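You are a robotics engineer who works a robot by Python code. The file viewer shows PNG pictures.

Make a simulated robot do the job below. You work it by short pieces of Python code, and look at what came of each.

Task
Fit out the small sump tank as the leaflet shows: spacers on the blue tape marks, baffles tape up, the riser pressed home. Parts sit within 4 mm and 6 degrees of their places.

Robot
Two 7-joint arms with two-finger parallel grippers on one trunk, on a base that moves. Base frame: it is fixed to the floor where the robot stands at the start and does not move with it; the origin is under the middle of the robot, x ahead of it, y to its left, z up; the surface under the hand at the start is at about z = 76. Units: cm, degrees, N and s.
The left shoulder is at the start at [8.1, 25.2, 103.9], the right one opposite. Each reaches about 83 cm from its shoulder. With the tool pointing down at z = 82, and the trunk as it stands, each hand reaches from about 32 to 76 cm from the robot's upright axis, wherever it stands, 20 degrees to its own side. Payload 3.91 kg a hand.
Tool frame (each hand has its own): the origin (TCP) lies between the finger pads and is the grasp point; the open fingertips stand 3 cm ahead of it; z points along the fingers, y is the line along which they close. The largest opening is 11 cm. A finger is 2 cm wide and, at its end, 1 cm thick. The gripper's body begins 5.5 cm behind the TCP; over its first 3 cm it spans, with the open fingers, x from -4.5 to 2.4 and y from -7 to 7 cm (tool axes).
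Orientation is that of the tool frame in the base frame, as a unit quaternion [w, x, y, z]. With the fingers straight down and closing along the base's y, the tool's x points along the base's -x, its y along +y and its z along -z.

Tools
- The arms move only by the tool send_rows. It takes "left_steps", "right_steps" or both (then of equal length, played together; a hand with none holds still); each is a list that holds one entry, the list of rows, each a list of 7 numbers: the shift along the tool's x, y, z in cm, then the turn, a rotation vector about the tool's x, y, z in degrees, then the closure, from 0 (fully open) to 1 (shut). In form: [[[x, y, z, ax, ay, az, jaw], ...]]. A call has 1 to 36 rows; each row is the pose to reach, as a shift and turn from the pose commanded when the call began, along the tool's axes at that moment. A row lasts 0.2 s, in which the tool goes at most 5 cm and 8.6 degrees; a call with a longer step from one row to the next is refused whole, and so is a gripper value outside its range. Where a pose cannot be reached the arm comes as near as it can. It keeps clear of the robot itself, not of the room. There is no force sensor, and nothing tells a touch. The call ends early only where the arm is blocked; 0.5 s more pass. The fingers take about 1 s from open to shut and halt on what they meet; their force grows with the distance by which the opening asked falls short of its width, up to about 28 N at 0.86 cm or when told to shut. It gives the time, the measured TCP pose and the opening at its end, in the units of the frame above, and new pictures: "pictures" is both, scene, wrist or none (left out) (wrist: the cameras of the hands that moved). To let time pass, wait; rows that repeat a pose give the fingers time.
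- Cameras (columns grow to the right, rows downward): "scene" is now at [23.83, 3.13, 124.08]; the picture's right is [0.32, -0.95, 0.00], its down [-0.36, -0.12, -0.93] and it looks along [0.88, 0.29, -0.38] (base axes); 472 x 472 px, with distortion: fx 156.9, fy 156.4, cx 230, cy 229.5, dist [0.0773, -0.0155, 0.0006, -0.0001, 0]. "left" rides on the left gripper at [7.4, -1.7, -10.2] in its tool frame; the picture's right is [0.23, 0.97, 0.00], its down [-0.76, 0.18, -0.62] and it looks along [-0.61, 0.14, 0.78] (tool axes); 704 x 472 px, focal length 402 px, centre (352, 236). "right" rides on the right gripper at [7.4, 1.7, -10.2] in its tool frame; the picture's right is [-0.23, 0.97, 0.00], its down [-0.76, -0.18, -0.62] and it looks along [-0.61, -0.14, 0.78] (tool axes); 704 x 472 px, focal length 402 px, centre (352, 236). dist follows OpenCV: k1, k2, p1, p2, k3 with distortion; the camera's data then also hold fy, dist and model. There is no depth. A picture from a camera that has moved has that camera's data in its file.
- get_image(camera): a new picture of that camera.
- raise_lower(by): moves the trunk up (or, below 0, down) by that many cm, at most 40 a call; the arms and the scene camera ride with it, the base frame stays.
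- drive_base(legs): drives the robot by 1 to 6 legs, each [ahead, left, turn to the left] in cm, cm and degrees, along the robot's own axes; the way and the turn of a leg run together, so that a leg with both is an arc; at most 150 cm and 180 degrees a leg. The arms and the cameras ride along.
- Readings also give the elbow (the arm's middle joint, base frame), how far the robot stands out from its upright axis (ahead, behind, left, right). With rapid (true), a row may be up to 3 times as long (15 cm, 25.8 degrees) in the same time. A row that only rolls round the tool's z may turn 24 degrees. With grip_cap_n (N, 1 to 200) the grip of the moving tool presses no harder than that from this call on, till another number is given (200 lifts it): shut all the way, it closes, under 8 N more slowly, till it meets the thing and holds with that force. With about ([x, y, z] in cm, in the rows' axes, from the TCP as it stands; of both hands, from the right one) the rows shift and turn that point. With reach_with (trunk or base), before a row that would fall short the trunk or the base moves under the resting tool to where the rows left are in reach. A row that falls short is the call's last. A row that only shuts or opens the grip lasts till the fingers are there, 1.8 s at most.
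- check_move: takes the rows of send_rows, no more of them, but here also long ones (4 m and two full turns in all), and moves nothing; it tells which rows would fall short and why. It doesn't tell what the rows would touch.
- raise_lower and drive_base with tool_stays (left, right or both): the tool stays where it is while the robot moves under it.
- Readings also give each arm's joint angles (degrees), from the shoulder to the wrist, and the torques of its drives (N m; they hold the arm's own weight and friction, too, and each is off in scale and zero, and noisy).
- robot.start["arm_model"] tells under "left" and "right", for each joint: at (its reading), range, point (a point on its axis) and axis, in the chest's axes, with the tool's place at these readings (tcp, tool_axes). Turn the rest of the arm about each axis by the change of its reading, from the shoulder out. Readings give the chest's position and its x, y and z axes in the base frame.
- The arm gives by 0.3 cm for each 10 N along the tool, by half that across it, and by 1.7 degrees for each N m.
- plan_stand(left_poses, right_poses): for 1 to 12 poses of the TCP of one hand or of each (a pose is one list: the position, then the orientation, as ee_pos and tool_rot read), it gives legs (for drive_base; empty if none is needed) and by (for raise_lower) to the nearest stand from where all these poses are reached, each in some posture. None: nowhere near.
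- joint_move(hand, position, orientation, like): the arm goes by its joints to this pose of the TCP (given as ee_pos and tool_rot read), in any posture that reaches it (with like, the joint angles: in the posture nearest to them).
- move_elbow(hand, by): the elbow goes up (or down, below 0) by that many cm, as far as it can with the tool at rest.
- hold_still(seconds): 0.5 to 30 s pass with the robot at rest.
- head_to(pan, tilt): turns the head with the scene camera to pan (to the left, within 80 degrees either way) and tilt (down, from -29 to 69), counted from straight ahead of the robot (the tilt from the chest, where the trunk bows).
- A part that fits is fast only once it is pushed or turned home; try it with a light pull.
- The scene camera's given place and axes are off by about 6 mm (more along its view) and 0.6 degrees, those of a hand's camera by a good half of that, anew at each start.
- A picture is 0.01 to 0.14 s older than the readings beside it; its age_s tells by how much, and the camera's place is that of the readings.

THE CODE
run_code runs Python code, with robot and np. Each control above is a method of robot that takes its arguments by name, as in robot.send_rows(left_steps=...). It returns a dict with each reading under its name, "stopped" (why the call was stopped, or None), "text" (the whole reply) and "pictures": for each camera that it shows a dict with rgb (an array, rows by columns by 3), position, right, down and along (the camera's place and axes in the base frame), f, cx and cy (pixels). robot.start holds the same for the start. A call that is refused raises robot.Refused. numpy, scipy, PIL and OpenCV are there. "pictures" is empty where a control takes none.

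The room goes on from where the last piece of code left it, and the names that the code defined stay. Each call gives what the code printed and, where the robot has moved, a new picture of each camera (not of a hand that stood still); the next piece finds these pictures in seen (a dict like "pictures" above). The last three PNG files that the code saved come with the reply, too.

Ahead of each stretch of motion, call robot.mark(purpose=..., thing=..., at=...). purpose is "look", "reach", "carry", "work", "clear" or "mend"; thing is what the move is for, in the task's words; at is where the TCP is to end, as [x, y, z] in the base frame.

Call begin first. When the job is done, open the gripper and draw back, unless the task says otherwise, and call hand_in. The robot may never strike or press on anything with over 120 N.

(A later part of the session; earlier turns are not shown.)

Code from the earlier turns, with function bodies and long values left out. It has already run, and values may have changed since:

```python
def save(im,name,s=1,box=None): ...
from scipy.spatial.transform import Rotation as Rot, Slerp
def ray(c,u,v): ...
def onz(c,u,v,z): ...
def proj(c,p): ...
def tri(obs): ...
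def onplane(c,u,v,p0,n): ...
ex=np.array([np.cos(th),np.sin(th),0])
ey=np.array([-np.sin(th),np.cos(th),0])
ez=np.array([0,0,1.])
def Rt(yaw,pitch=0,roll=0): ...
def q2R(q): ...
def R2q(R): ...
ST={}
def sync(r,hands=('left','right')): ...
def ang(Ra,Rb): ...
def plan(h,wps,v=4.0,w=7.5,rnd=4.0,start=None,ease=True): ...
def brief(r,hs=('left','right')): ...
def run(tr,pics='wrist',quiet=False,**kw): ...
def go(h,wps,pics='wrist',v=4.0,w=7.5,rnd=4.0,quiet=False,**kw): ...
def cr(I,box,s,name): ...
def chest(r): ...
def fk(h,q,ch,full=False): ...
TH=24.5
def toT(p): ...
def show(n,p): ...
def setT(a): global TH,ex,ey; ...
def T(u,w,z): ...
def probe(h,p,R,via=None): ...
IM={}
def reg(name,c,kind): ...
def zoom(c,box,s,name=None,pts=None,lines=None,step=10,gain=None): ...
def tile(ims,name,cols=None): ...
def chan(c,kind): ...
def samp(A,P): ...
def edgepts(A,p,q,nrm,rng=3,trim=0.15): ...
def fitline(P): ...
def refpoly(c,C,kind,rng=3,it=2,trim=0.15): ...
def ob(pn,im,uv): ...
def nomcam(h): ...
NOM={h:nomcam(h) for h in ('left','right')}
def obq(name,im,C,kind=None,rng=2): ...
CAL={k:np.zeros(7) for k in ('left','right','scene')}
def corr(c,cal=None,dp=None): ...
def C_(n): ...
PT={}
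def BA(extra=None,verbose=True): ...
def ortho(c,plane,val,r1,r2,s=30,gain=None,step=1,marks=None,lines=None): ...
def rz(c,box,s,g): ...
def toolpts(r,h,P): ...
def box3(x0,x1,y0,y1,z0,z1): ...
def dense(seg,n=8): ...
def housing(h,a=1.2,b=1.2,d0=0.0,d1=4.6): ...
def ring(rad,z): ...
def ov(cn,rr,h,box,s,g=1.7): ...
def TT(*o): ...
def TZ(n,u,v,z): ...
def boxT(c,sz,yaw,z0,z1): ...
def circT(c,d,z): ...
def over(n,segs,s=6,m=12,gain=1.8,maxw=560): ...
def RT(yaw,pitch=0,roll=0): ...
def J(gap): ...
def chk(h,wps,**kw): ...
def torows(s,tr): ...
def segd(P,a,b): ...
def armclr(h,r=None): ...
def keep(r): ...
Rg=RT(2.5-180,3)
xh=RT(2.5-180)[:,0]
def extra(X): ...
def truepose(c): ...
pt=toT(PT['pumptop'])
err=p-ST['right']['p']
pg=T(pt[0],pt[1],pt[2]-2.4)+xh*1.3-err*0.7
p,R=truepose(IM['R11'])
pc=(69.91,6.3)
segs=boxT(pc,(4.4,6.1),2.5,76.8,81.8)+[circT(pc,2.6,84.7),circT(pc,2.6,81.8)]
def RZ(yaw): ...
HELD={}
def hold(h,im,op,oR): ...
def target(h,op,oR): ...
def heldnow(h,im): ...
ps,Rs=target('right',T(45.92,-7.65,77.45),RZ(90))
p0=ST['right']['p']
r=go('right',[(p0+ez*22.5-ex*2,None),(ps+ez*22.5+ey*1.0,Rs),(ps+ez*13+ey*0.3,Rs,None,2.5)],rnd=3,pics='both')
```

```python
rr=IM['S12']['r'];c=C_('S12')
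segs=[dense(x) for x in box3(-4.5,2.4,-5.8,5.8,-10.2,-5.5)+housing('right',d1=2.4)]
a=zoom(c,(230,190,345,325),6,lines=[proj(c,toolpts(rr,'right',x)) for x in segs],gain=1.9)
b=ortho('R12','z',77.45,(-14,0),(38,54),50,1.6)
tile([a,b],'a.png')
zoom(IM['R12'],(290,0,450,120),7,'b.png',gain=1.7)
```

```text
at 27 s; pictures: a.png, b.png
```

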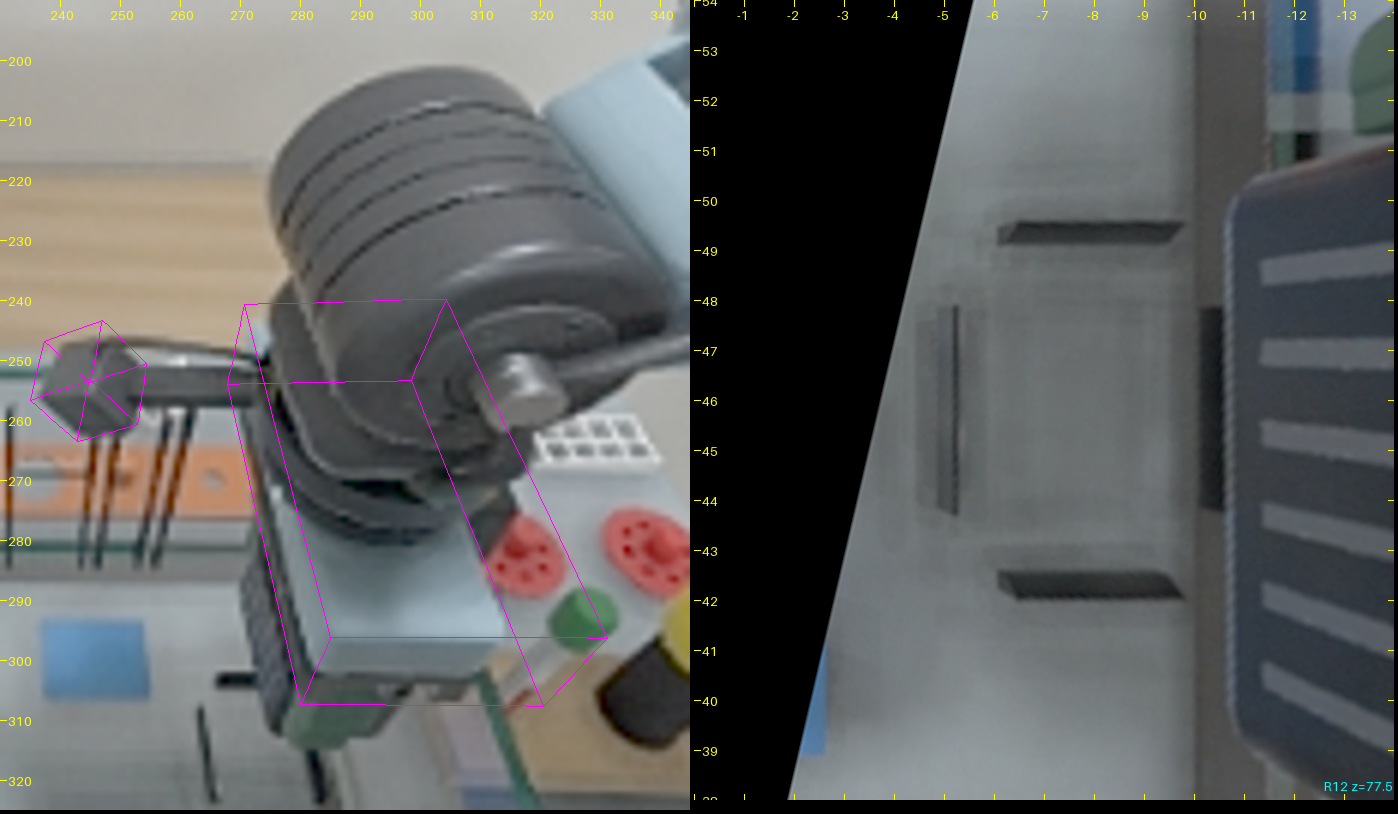

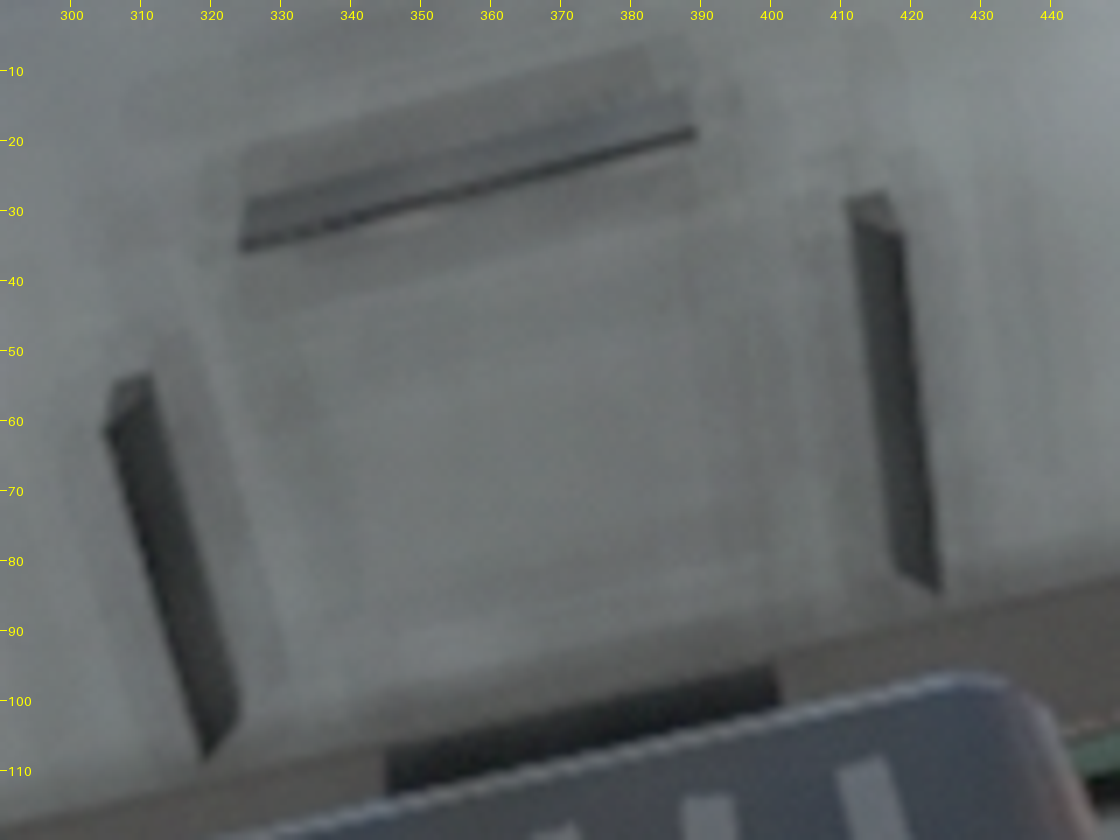

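```python
def terr(h,im):
    p,R=truepose(IM[im]);return p-ST[h]['p'],R@ST[h]['R'].T
def aim(h,im,p,R,k=1.0,kr=1.0):
    e,dR=terr(h,im);return p-k*e,Rot.from_rotvec(-kr*Rot.from_matrix(dR).as_rotvec()).as_matrix()@R
def pe(h,im):
    e,dR=terr(h,im);print('track err',toT(e),toT(np.degrees(Rot.from_matrix(dR).as_rotvec())))
def objT(h,im):
    op,oR=heldnow(h,im);print('held at',toT(op),'rot',Rot.from_matrix(RZ(0).T@oR).as_euler('xyz',degrees=True))
pe('right','R12');objT('right','R12')
ps,Rs=target('right',T(45.87,-7.66,77.45),RZ(90))
r=go('right',[(ps+ez*1.3,Rs)],v=2.2,pics='both');n=keep(r);armclr('right');pe('right',n[1]);objT('right',n[1])
```

```text
track err [-0.05  0.09 -0.09] [0.53 0.07 0.17]
held at [45.86 -7.21 90.35] rot [ 0.07 -0.53 90.17]
right pos [44.93 10.77 84.05] err [-0.02 -0.05 -0.1 ] ang 0.38 gap 6.18 q [125.7, 28.2, -120.5, 126.4, -99.3, 66.8, 8.2] tq [15.78, 1.57, 7.31, 1.82, 0.34, 0.06, -0.13] elb [55.98, -13.8, 117.01]
t 29.0 stopped None chest [11.61, 10.25, 114.58]
pictures ['S13', 'R13']
 arm: elbow [ 47. -33. 117.] wrist [ 46.  -6. 103.] forearm axis to rim 9.5 TCP [45.75 -6.45 84.05]
track err [ 0.12  0.07 -0.14] [ 0.52 -0.11  0.22]
held at [46.01 -7.54 78.6 ] rot [-0.11 -0.52 90.22]
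at 29 s; pictures: scene, right
```

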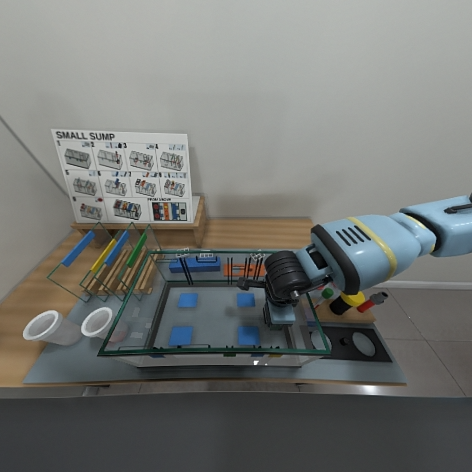

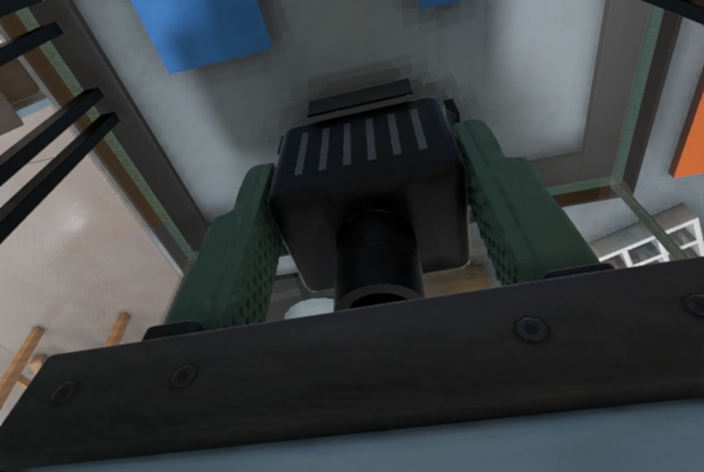

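```python
seat=boxT((45.87,-5.1),(4.2,0.3),0,77.45,78.05)+boxT((49.27,-7.68),(0.3,3.2),0,77.45,78.05)+boxT((42.47,-7.68),(0.3,3.2),0,77.45,78.05)
tape=lambda u,w:[np.array([T(u+a*2.12,w+b*2.9,77.49) for a,b in [(-1,-1),(-1,1),(1,1),(1,-1),(-1,-1)]])]
op,oR=heldnow('right','R13');o=toT(op)
pb=boxT(o[:2],(6.0,4.4),0.2,o[2],o[2]+0.01)
zoom(IM['R13'],(120,0,490,170),4,'a.png',lines=[proj(C_('R13'),s) for s in seat+tape(41.1,0.16)+tape(50.72,0.16)]+[(proj(C_('R13'),s),(0,255,0)) for s in pb],gain=1.8,step=20)
```

```text
at 29 s; pictures: a.png
```

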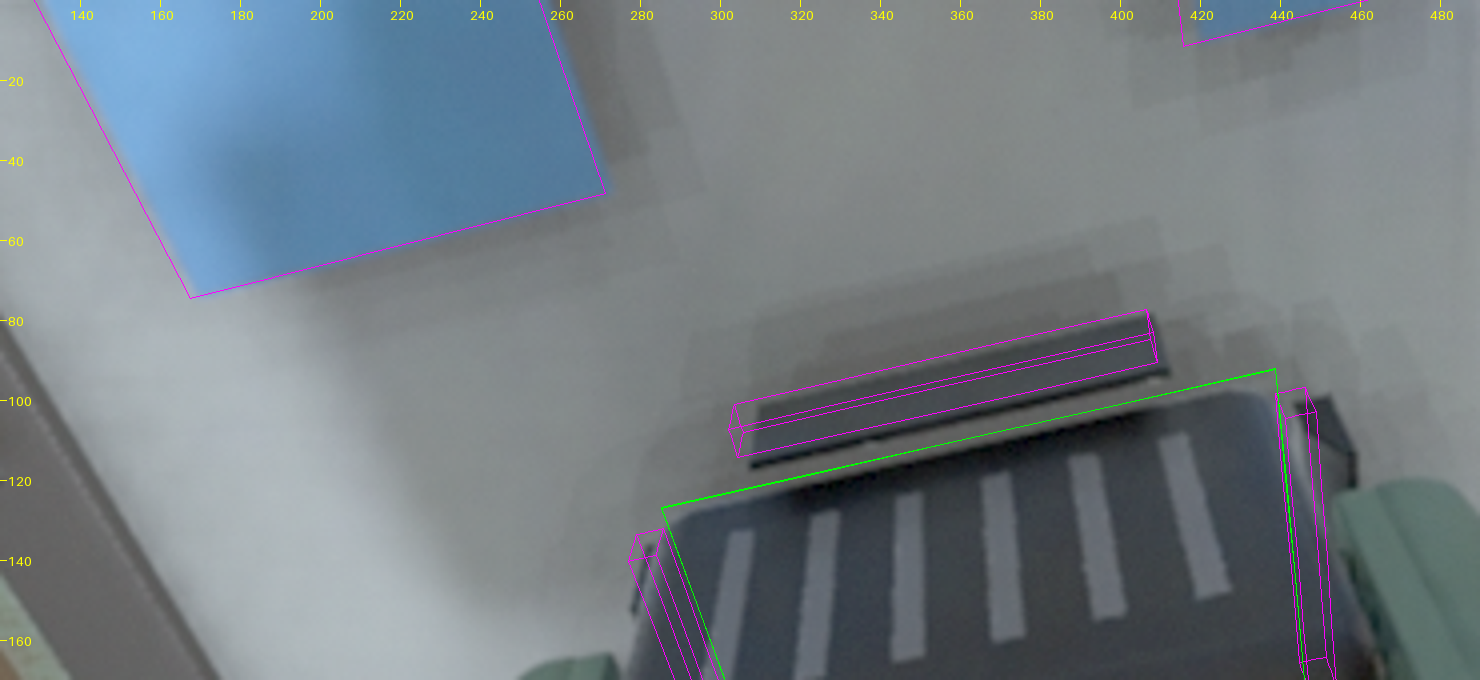

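```python
r=go('right',[(ST['right']['p']-ez*1.28-ey*0.17,None)],v=0.6,pics='wrist');n=keep(r);pe('right',n[0]);objT('right',n[0])
zoom(IM[n[0]],(220,50,520,320),3.5,'a.png',gain=1.8,step=20)
```

```text
right pos [45.03 10.72 83.41] err [0.02 0.06 0.54] ang 0.21 gap 6.18 q [124.7, 27.8, -121.0, 125.6, -100.0, 66.7, 8.1] tq [12.37, 1.01, 4.67, 0.51, 0.0, 0.13, -0.07] elb [55.83, -13.37, 116.5]
t 30.1 stopped None chest [11.38, 10.22, 114.55]
pictures ['R14']
track err [0.11 0.1  0.5 ] [0.03 0.08 0.26]
held at [45.98 -7.72 77.97] rot [ 0.08 -0.03 90.26]
at 30 s; pictures: scene, right, a.png
```

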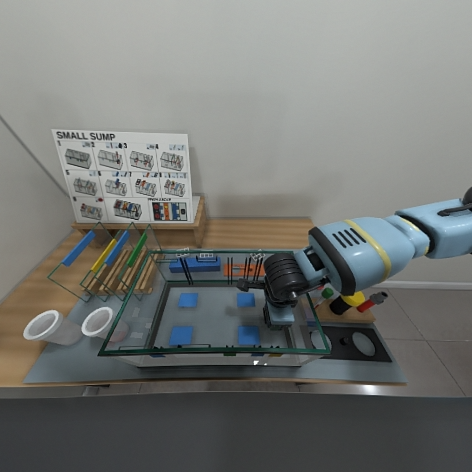

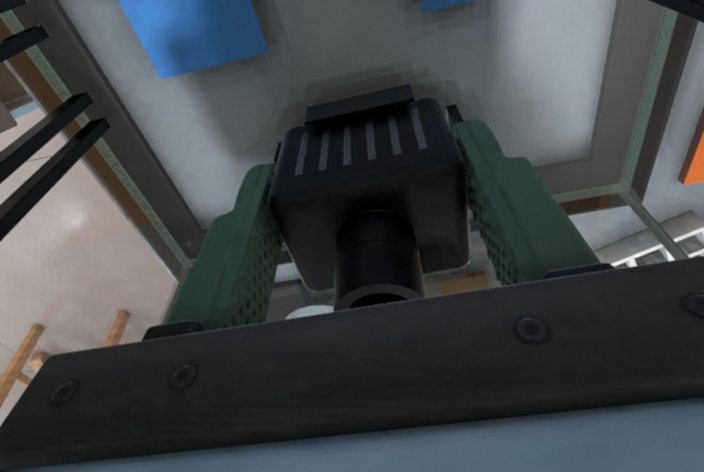

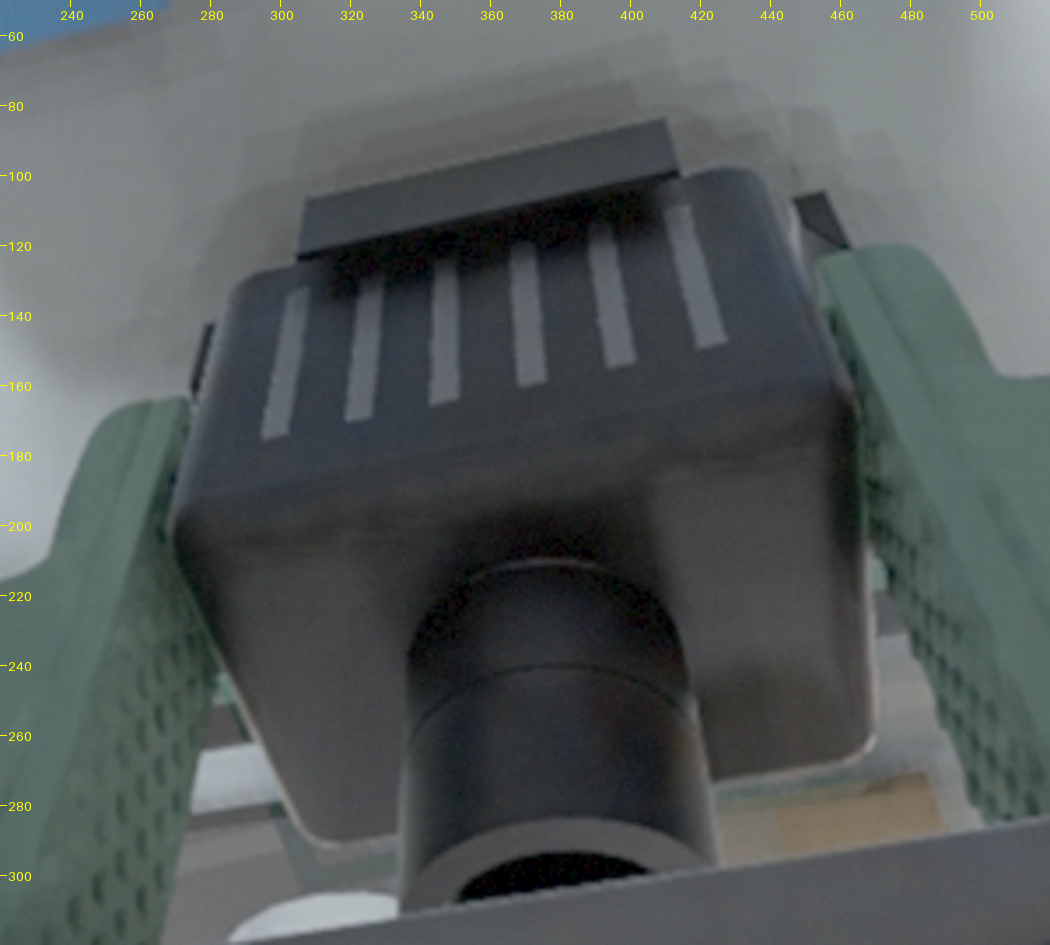

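```python
def vert(n,p,uv):
    """height on the vertical through p that projects nearest to uv"""
    zs=np.linspace(p[2]-12,p[2]+12,2401);e=np.linalg.norm(proj(C_(n),np.c_[np.tile(p[:2],(len(zs),1)),zs])-np.array(uv),axis=1);return round(zs[e.argmin()],2),round(e.min(),2)
print('spacer bottom',vert('R10',PT['sB3'],(253.3,78.5)),vert('R10',PT['sB0'],(275.3,133)),vert('R10',PT['sC2'],(523.5,65.5)))
print('ridge L',TT(('R13',307,116.5),('R14',305,124),('R12',324,36)),TT(('R13',412.5,93),('R14',414,100),('R12',389.5,19.5)))
print(TZ('R14',307,106.5,77.45),TZ('R14',410,84,77.45),TZ('R13',309.3,100.5,77.45),TZ('R13',408,78.5,77.45))
print('grille',TT(('R10',322,50),('R11',308.5,132)),TT(('R10',395.5,31.5),('R11',416.5,108)),TT(('R10',401,49),('R11',428,148)))
tile([zoom(IM['R11'],(90,155,245,265),4.5,gain=1.5),zoom(IM['R13'],(400,70,470,135),8,gain=2),zoom(IM['R14'],(400,70,470,135),8,gain=2)],'a.png')
tile([zoom(IM['S13'],(245,280,305,345),9,gain=2.2),zoom(seen['scene'],(245,280,305,345),9,gain=2.2)],'b.png')
```

```text
spacer bottom (np.float64(76.69), np.float64(0.67)) (np.float64(76.64), np.float64(0.22)) (np.float64(76.96), np.float64(0.95))
ridge L (array([44.03, -4.86, 79.35]), [0.09, 0.11, 0.15]) (array([47.89, -4.64, 79.96]), [0.1, 0.05, 0.09])
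[43.94 -5.13 77.45] [47.99 -5.16 77.45] [44.   -4.98 77.45] [48.02 -5.01 77.45]
grille (array([72.1 ,  8.32, 77.85]), [0.02, 0.02]) (array([72.22,  4.32, 77.7 ]), [0.03, 0.03]) (array([72.14,  4.3 , 80.42]), [0.04, 0.04])
at 30 s; pictures: a.png, b.png
```

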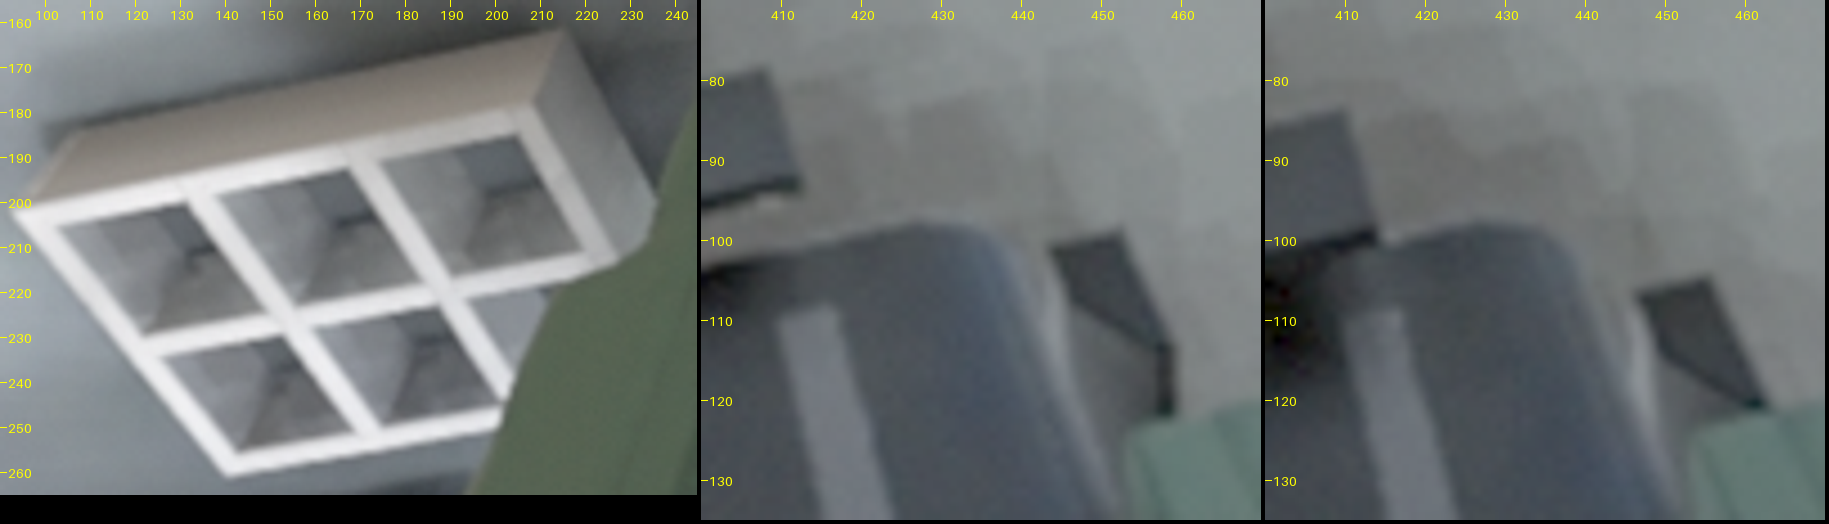

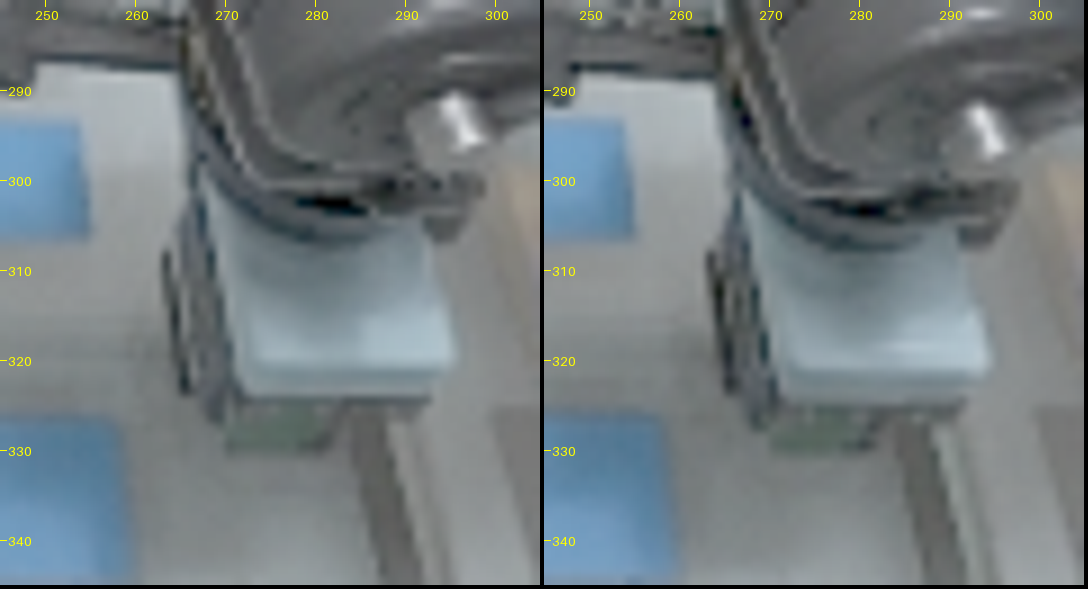

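```python
def refcorner(c,p,a,b,kind,L=25):
    """corner p with edges toward a and b"""
    A=chan(c,kind);p,a,b=[np.array(x,float) for x in (p,a,b)]
    for rng in (3,2):
        Ls=[]
        for q,o in ((a,b),(b,a)):
            d=(q-p);l=np.linalg.norm(d);d/=l;n=np.array([d[1],-d[0]])
            if n@(o-p)>0:n=-n
            Ls.append(fitline(edgepts(A,p,p+d*min(L,l),n,rng,0.12)))
        p=np.linalg.solve([Ls[0][0],Ls[1][0]],[Ls[0][1],Ls[1][1]])
    return p
for im,pn,p,a,b in [('R13','tNR0',(170,73.5),(132,0),(272,48)),('R13','tNR3',(272,48),(256,0),(170,73.5)),('R14','tNR0',(163,78),(120,0),(268,53)),('R14','tNR3',(268,53),(251,0),(163,78)),('R13','tFR0',(419,10),(418,1),(452,1)),('R14','tFR0',(421,12),(420,1),(468,1)),('R0','tNR3',(448,31),(432,0),(490,2)),('R10','tFR2',(435.5,275.5),(437.5,295),(470,271)),('R10','tFR3',(506.5,267),(506.5,284),(490,269)),('R4','tFR3',(577,33),(578,3),(630,19))]:
    q=refcorner(IM[im],p,a,b,'blue');print(im,pn,q,end='; ');ob(pn,im,q)
print()
BA(extra)
for p in ['tFL0','tFL2','tFR0','tFR2','tNR0','tNR3','grid0','sB0','sB2','or1','pumptop','tank0','tank2','tank3']: print(p,toT(PT[p]),end=' | ')
```

```text
R13 tNR0 [169.58  74.55]; R13 tNR3 [273.32  48.15]; R14 tNR0 [161.18  79.45]; R14 tNR3 [268.85  52.27]; R13 tFR0 [420.03  10.76]; R14 tFR0 [422.41  13.35]; R0 tNR3 [446.98  32.48]; R10 tFR2 [435.78 275.68]; R10 tFR3 [506.82 266.84]; R4 tFR3 [576.95  34.62]; 
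cost 29.8 n 191
left [-0.11 -0.12  0.21  0.53  0.06 -0.01] 0.0022
right [-0.36  0.02  0.86 -0.11 -0.43 -0.16] -0.0025
scene [-0.03  0.05 -0.47  0.51  0.08  0.03] 0.0005
L0 10 rms 0.26 worst tank2 0.4 [ 0.04  0.04 -0.    0.02  0.01  0.03]
L3 4 rms 0.13 worst tFL0 0.2 [-0.   -0.    0.01 -0.   -0.   -0.  ]
L4 14 rms 0.35 worst or1 0.8 [-0.03 -0.04 -0.02 -0.03  0.02 -0.01]
R0 7 rms 0.35 worst tank3 0.8 [ 0.01 -0.03  0.07  0.04 -0.    0.  ]
R10 12 rms 0.20 worst or1 0.4 [ 0.06 -0.05  0.   -0.   -0.03  0.05]
R13 3 rms 0.07 worst tNR3 0.1 [-0.06 -0.04  0.03 -0.02  0.03  0.  ]
R14 3 rms 0.10 worst tFR0 0.1 [-0.05  0.06 -0.05  0.03  0.01 -0.02]
R3 4 rms 0.19 worst grid0 0.2 [ 0.02 -0.01  0.03 -0.   -0.05 -0.01]
R4 6 rms 0.22 worst grid0 0.3 [ 0.01  0.02 -0.04 -0.    0.01  0.02]
R5 17 rms 0.49 worst sB0 1.1 [-0.02  0.05 -0.   -0.02 -0.02 -0.04]
S0 8 rms 0.10 worst tFR1 0.1 [-0.02 -0.01 -0.   -0.    0.03  0.01]
S1 8 rms 0.15 worst tFL0 0.2 [-0.01 -0.01 -0.   -0.01  0.02 -0.01]
S5 8 rms 0.12 worst tFL3 0.2 [ 0.02  0.01  0.02  0.02 -0.03 -0.  ]
S7 14 rms 0.24 worst tFR3 0.4 [ 0.01  0.01 -0.03 -0.   -0.02 -0.  ]
left [ 0.19 -1.41  0.06  1.05  0.35 -0.79 -0.86  1.5 ]
right [-0.1  -1.28  1.34  0.36 -0.74 -1.25 -0.6   2.2 ]
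tFL0 [48.6  16.34 77.69] | tFL2 [52.81 22.15 77.69] | tFR0 [48.64 -2.72 77.69] | tFR2 [52.85  3.12 77.69] | tNR0 [39.05 -2.74 77.69] | tNR3 [43.25 -2.73 77.69] | grid0 [ 63.26 -36.26  77.96] | sB0 [67.36 12.6  77.96] | sB2 [70.77 18.04 77.96] | or1 [59.57  7.88 77.15] | pumptop [69.95  6.23 84.73] | tank0 [ 34.87 -12.02  95.6 ] | tank2 [56.92 28.15 95.6 ] | tank3 [ 57.06 -12.01  95.6 ] |
at 30 s; pictures: none, as the robot has not moved
```

```python
FLOOR=77.68;MAT=76.65
tile([zoom(IM['R3'],(285,105,340,190),7,gain=1.3),zoom(IM['R0'],(228,192,283,272),7,gain=1.3),zoom(IM['R4'],(293,70,343,135),8,gain=1.3),zoom(IM['S7'],(350,282,395,320),10,gain=1.5),zoom(IM['S1'],(338,300,378,346),9,gain=1.5),zoom(IM['S0'],(325,316,360,366),9,gain=1.5)],'a.png',3)
```

```text
at 30 s; pictures: a.png
```

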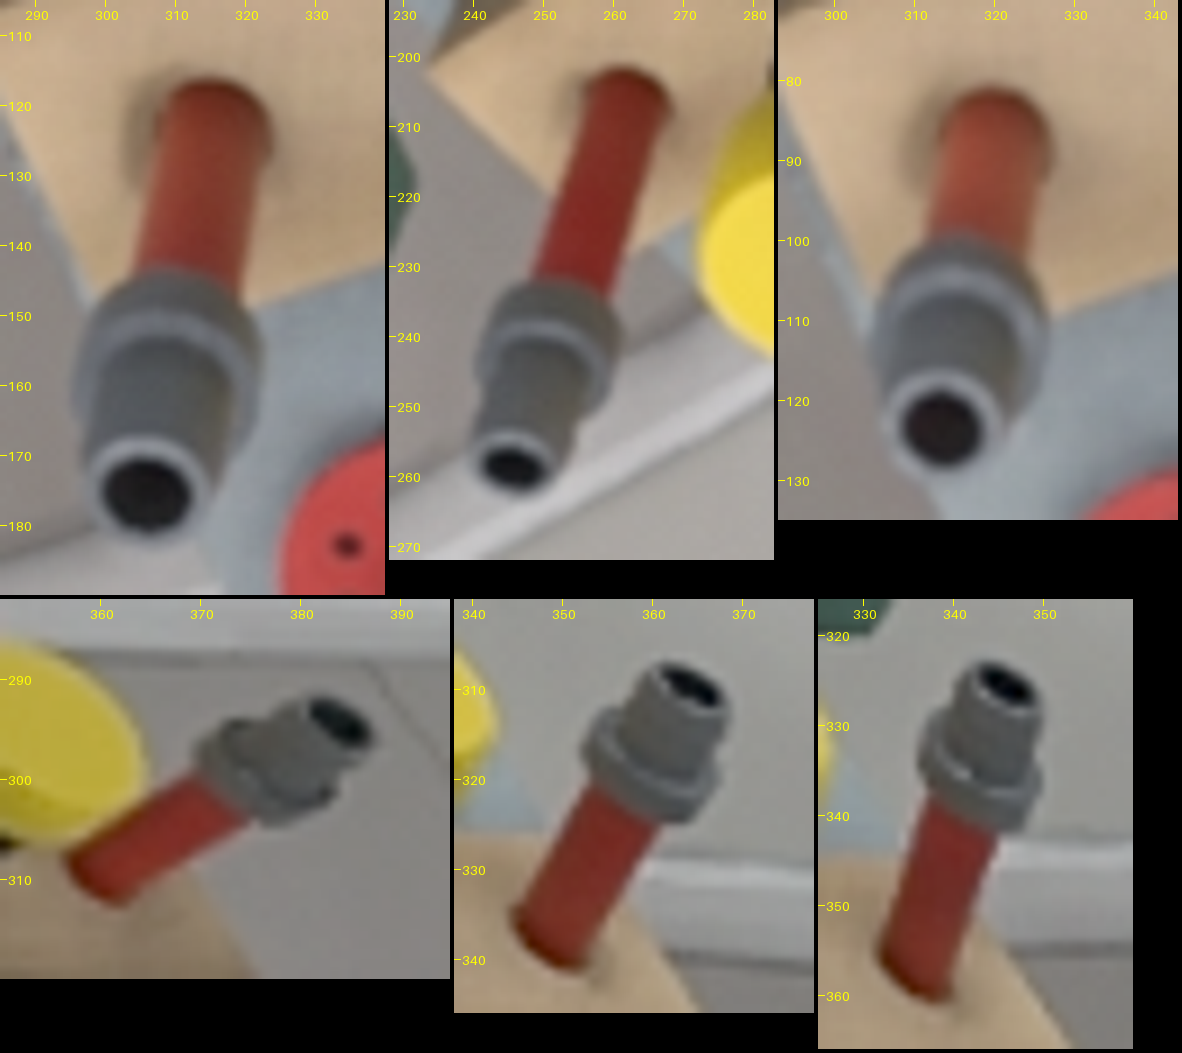

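```python
top,e=TT(('R3',305.8,175.6),('R0',245.6,258.5),('R4',313.3,123.4),('S7',383.8,294.4),('S1',364.2,309.7),('S0',345.7,325.4));print(top,e)
print('block corner',TT(('R3',281,104.5),('R0',233,202.5),('R4',291.5,73)))
rc=top[:2]
segs=[circT(rc,1.65,top[2]),circT(rc,2.3,top[2]-2.3),circT(rc,2.3,top[2]-3.5),circT(rc,1.55,79.3)]
tile([over(n,segs,7,8,1.4) for n in ('R3','R0','R4','S7','S1')],'a.png',5)
```

```text
[ 47.95 -33.15  90.35] [0.06, 0.15, 0.03, 0.08, 0.06, 0.05]
block corner (array([ 44.76, -35.39,  80.79]), [0.24, 0.09, 0.16])
at 30 s; pictures: a.png
```

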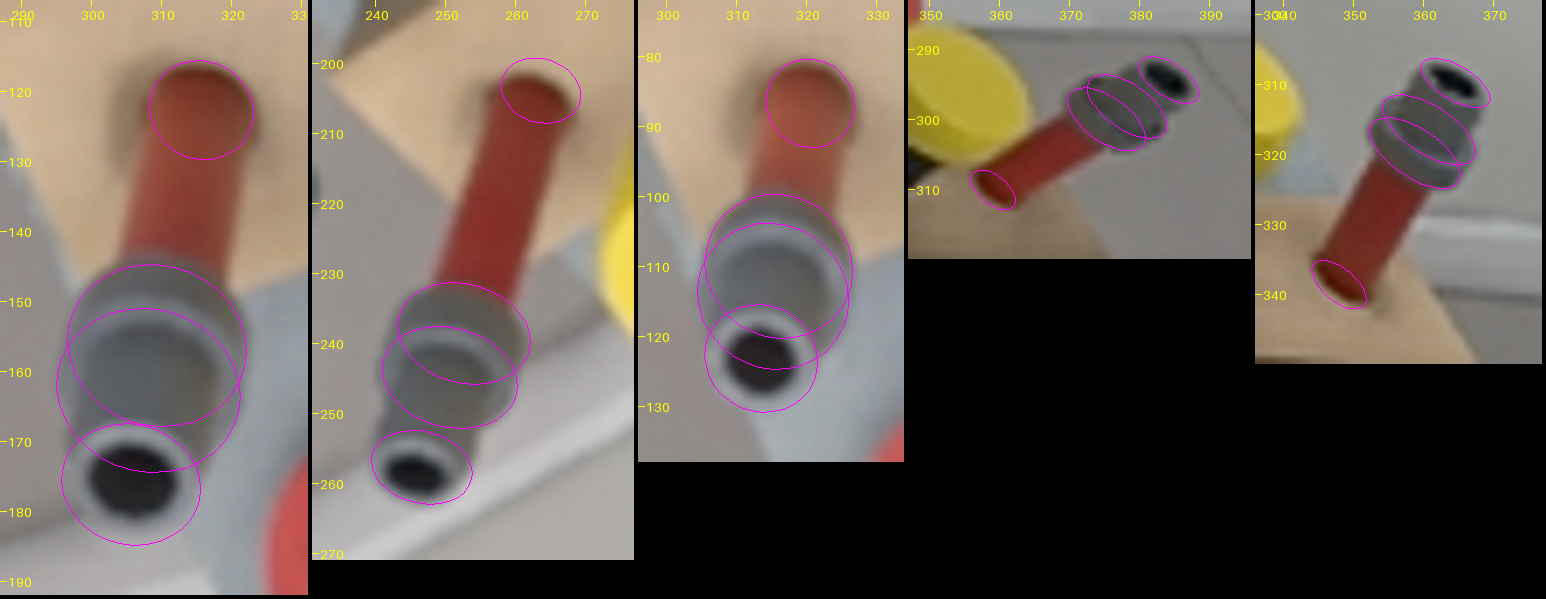

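```python
p0=ST['right']['p']
robot.mark(purpose="clear", thing="pump", at=list(map(float,p0+ez*19)))
r=go('right',[(p0+ez*0.5,None,J(7.8))],pics=None,quiet=True)
print(r['right_finger_gap'])
Rr=RT(-90)
pr=T(47.95,-33.15,91.15)
robot.mark(purpose="reach", thing="riser", at=list(map(float,pr)))
r=go('right',[(p0+ez*19.5+ey*0.6,None,J(7.8),3.0),(pr+ez*10.5+ey*3,Rr,J(4.5)),(pr+ez*4.5,Rr,J(4.0),3)],rnd=3,pics='both');n=keep(r);armclr('right');pe('right',n[1])
segs=[circT(rc,1.7,90.3),circT(rc,2.3,88),circT(rc,2.3,86.8),circT(rc,1.55,79.7)]
over(n[1],segs,5,40,1.4,900).save('a.png')
```

```text
7.76
right pos [ 56.63 -13.17  95.48] err [-0.13  0.1  -0.17] ang 0.1 gap 3.98 q [138.4, 81.7, -112.6, 126.5, -87.9, 87.6, -45.7] tq [9.25, -2.64, 7.94, 0.52, -0.05, 0.06, -0.06] elb [41.56, -39.96, 115.5]
t 35.0 stopped None chest [11.46, 10.22, 114.83]
pictures ['S14', 'R15']
 arm: elbow [ 24. -52. 116.] wrist [ 48. -33. 114.] forearm axis to rim 28.2 TCP [ 47.86 -33.01  95.48]
track err [ 0.08  0.21 -0.11] [0.16 0.17 0.09]
at 35 s; pictures: scene, right, a.png
```

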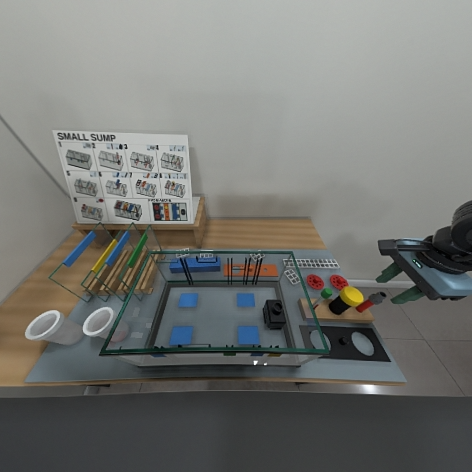

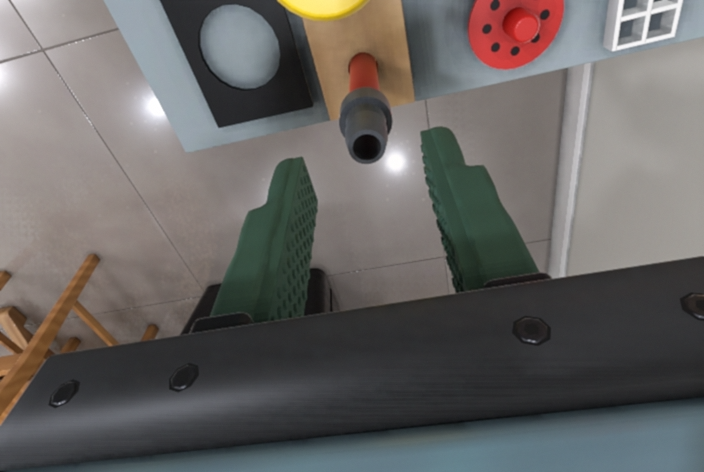

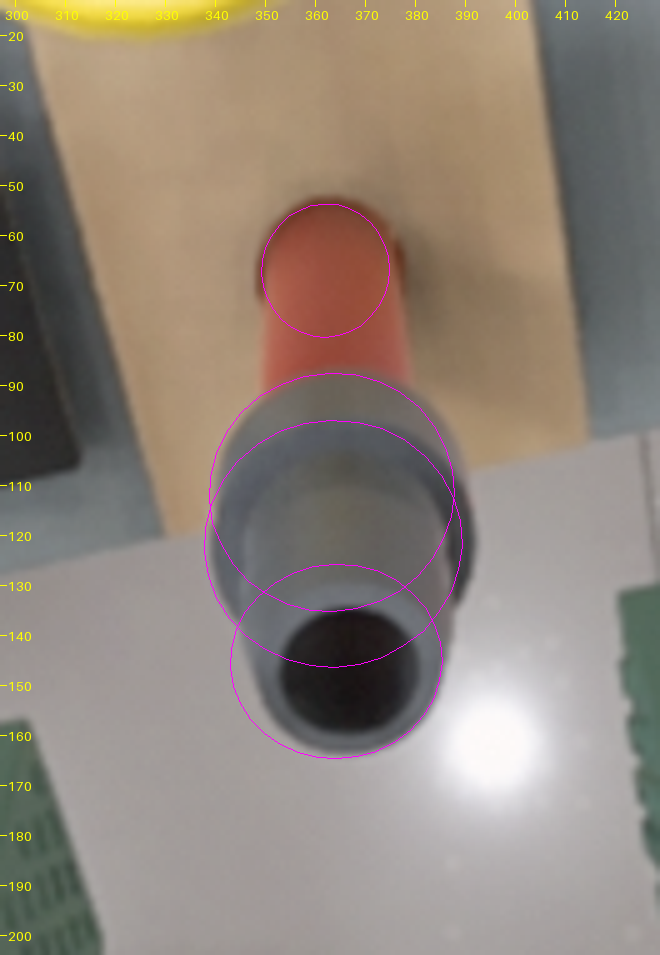

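```python
pr=T(48.0,-33.3,91.3)
r=go('right',[(pr,Rr,J(3.2))],v=1.8,pics=None,quiet=True)
r=go('right',[(None,None,1.0)],pics='wrist');n=keep(r);pe('right',n[0]);g0=n[0]
zoom(IM[g0],(290,60,450,240),5,'a.png',gain=1.5,lines=[proj(C_(g0),s) for s in segs])
```

```text
right pos [ 56.81 -13.26  91.17] err [-0.05  0.13 -0.13] ang 0.19 gap 1.69 q [132.7, 81.5, -114.8, 125.9, -93.4, 81.4, -45.7] tq [8.85, -1.94, 7.66, 0.99, -0.04, 0.04, -0.07] elb [41.49, -39.72, 115.2]
t 37.8 stopped None chest [11.46, 10.22, 114.83]
pictures ['R16']
track err [-0.03  0.06 -0.18] [ 0.09 -0.32  0.14]
at 38 s; pictures: scene, right, a.png
```

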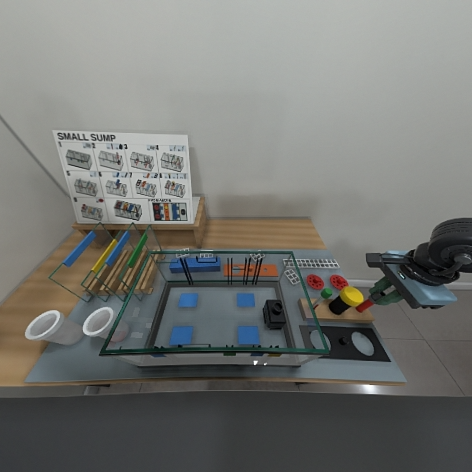

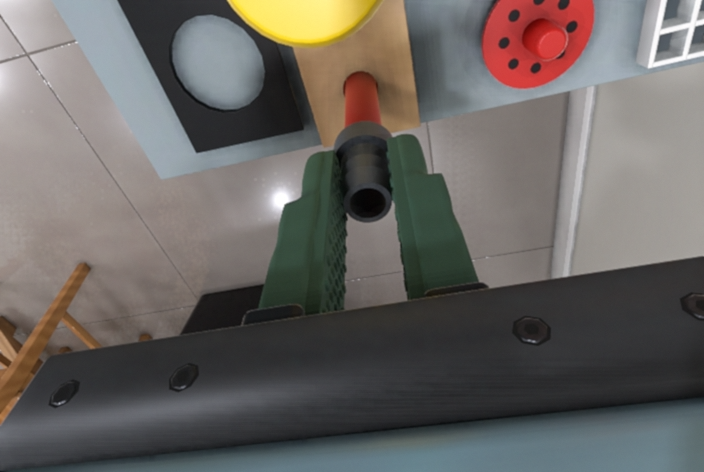

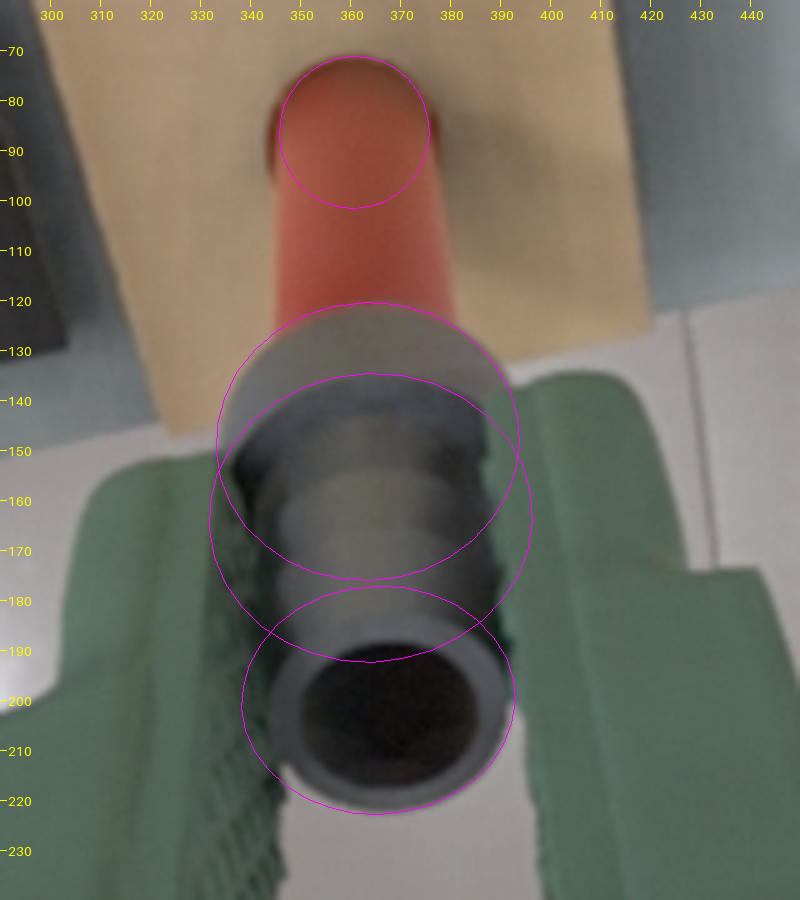

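```python
p0=ST['right']['p']
robot.mark(purpose="carry", thing="riser", at=list(map(float,T(45.97,-7.75,97.5))))
r=go('right',[(p0+ez*4,None,None,2.0),(p0+ez*21.5+ey*1,None),(T(45.95,-7.75,112.5),None),(T(45.95,-7.75,103),None,None,3)],rnd=3,pics='both');n=keep(r);armclr('right');pe('right',n[1])
tile([zoom(IM[n[1]],(290,0,440,150),6,gain=1.9),zoom(IM[n[0]],(250,260,320,340),10,gain=1.9)],'a.png')
```

```text
right pos [ 45.49   9.62 102.96] err [-0.1  -0.01 -0.04] ang 0.19 gap 1.69 q [142.2, 38.5, -100.7, 129.2, -71.0, 82.0, -2.4] tq [13.1, -0.26, 7.12, -1.87, -0.16, -0.08, 0.01] elb [53.19, -20.33, 125.42]
t 41.4 stopped None chest [11.67, 10.37, 114.66]
pictures ['S15', 'R17']
 arm: elbow [ 42. -38. 125.] wrist [ 46.  -8. 122.] forearm axis to rim 26.6 TCP [ 45.85  -7.72 102.96]
track err [-0.08  0.18 -0.1 ] [0.18 0.02 0.11]
at 41 s; pictures: scene, right, a.png
```

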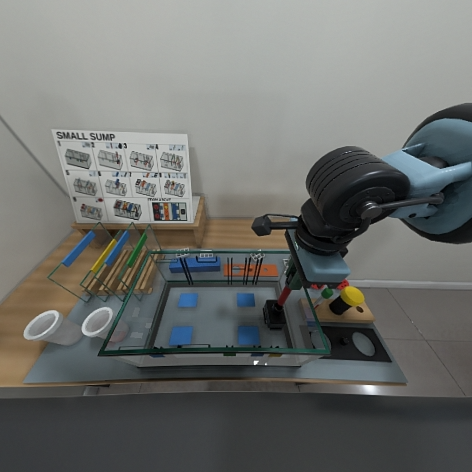

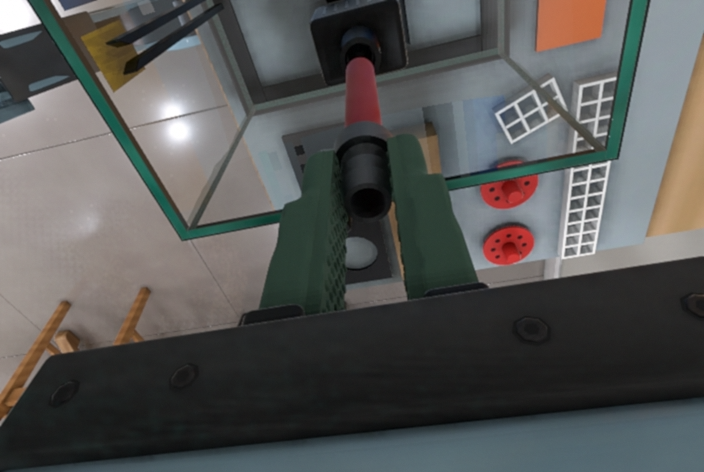

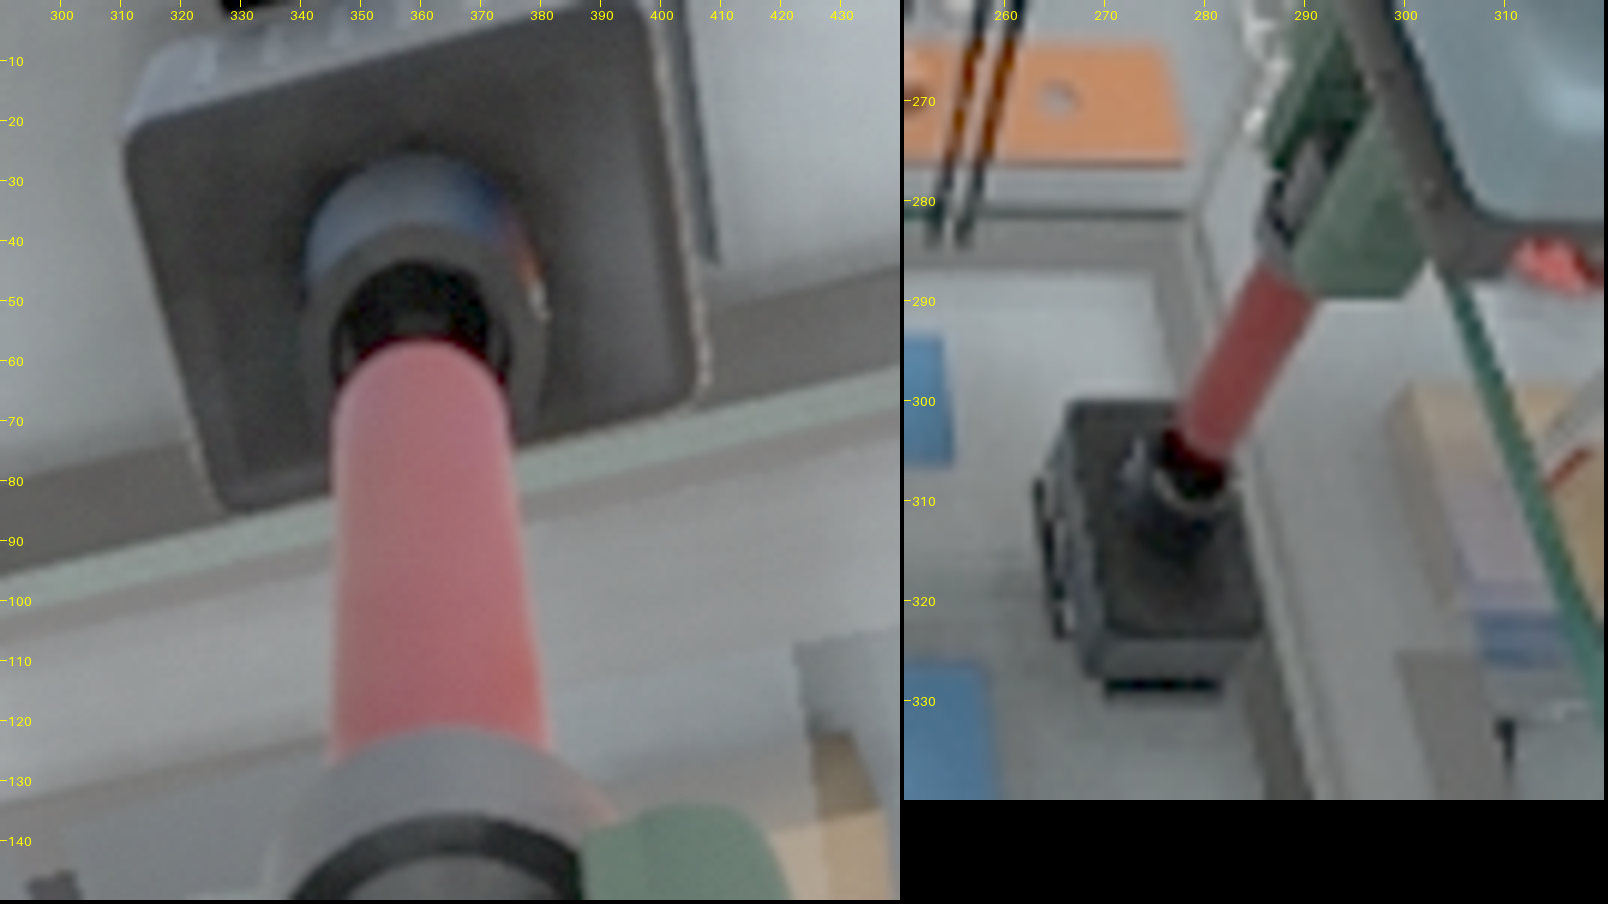

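```python
print('outlet',TZ('R17',360.3,58.3,85.76),TT(('R17',360.3,58.3),('S15',278.5,306.7)))
print('tip',TT(('R17',359.9,71),('S15',280,303.2)))
hold('right','R16',T(47.97,-33.18,90.3),RZ(0));op,oR=heldnow('right','R17');print(toT(op))
for L in (12.5,13,13.5): 
    tp=op-oR[:,2]*L;print(L,toT(tp),proj(C_('R17'),tp),proj(C_('S15'),tp))
o=TZ('R17',360.3,58.3,85.76);tp=toT(op-oR[:,2]*13)
segs=[circT(o,2.6,85.76),circT(o,1.85,85.76),circT(tp,1.6,tp[2])]+boxT(o,(6.0,4.4),0,82.8,82.81)
tile([over('R17',segs,8,4,2.0,900),over('S15',segs,14,4,2.2,600)],'a.png')
```

```text
outlet [45.77 -7.58 85.76] (array([45.77, -7.61, 85.85]), [0.05, 0.05])
tip (array([45.73, -7.55, 88.35]), [0.03, 0.03])
in hand [ 0.06 -0.    0.82]
[ 45.87  -7.51 102.08]
12.5 [45.79 -7.49 89.58] [360.76  75.89] [280.85 301.02]
13 [45.79 -7.49 89.08] [360.64  73.11] [280.43 301.82]
13.5 [45.79 -7.49 88.58] [360.52  70.43] [280.01 302.61]
at 41 s; pictures: a.png
```

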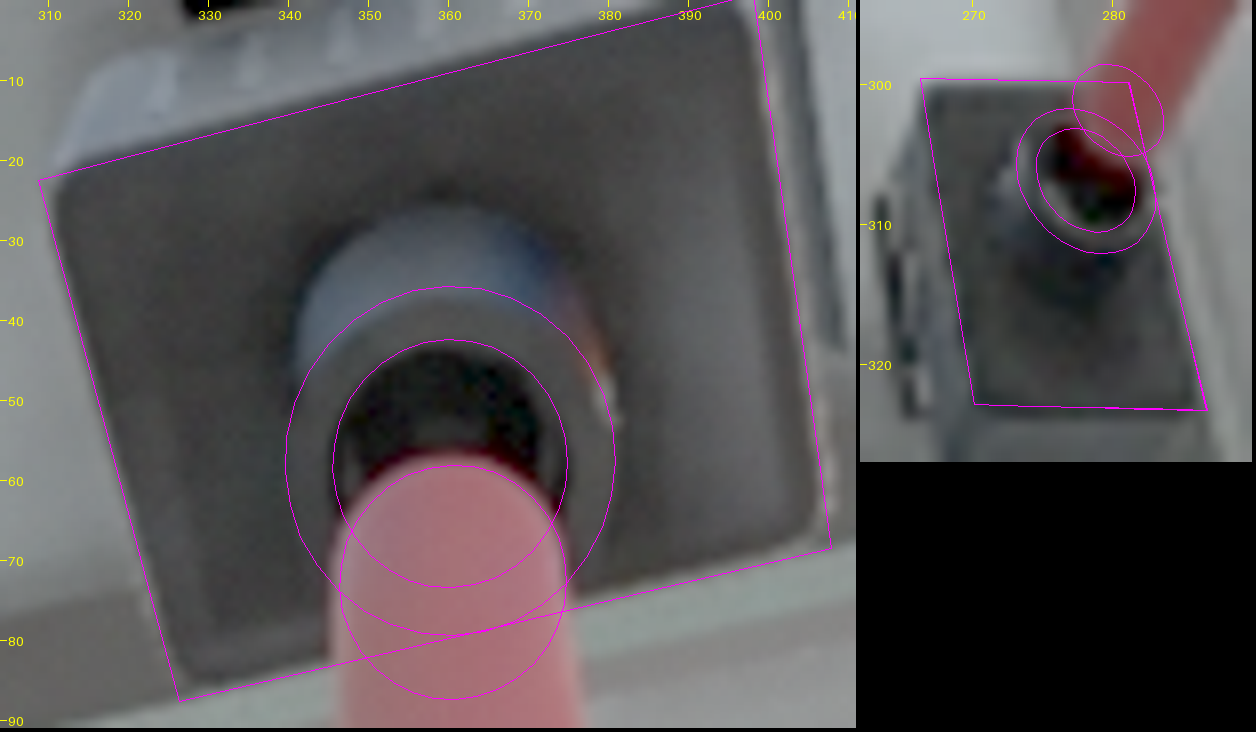

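```python
robot.mark(purpose="work", thing="riser", at=list(map(float,T(45.95,-7.85,98))))
p0=ST['right']['p']
r=go('right',[(p0-ez*1.5-ey*0.1,None,None,1.2),(p0-ez*3.8-ey*0.1,None,None,0.7)],rnd=0.5,pics='wrist');n=keep(r);pe('right',n[0]);objT('right',n[0])
zoom(IM[n[0]],(290,10,440,230),4.5,'a.png',gain=1.9)
```

```text
right pos [45.63  9.52 99.12] err [ 0.   -0.02 -0.08] ang 0.45 gap 1.69 q [137.9, 38.7, -103.6, 130.9, -77.3, 79.1, -0.8] tq [13.64, 1.1, 7.01, -0.62, -0.03, 0.29, -0.1] elb [53.92, -20.01, 123.13]
t 42.9 stopped None chest [11.67, 10.38, 114.66]
pictures ['R18']
track err [-0.04  0.03 -0.17] [0.45 0.08 0.18]
held at [45.9  -7.76 98.22] rot [0.36 0.4  0.04]
at 43 s; pictures: scene, right, a.png
```

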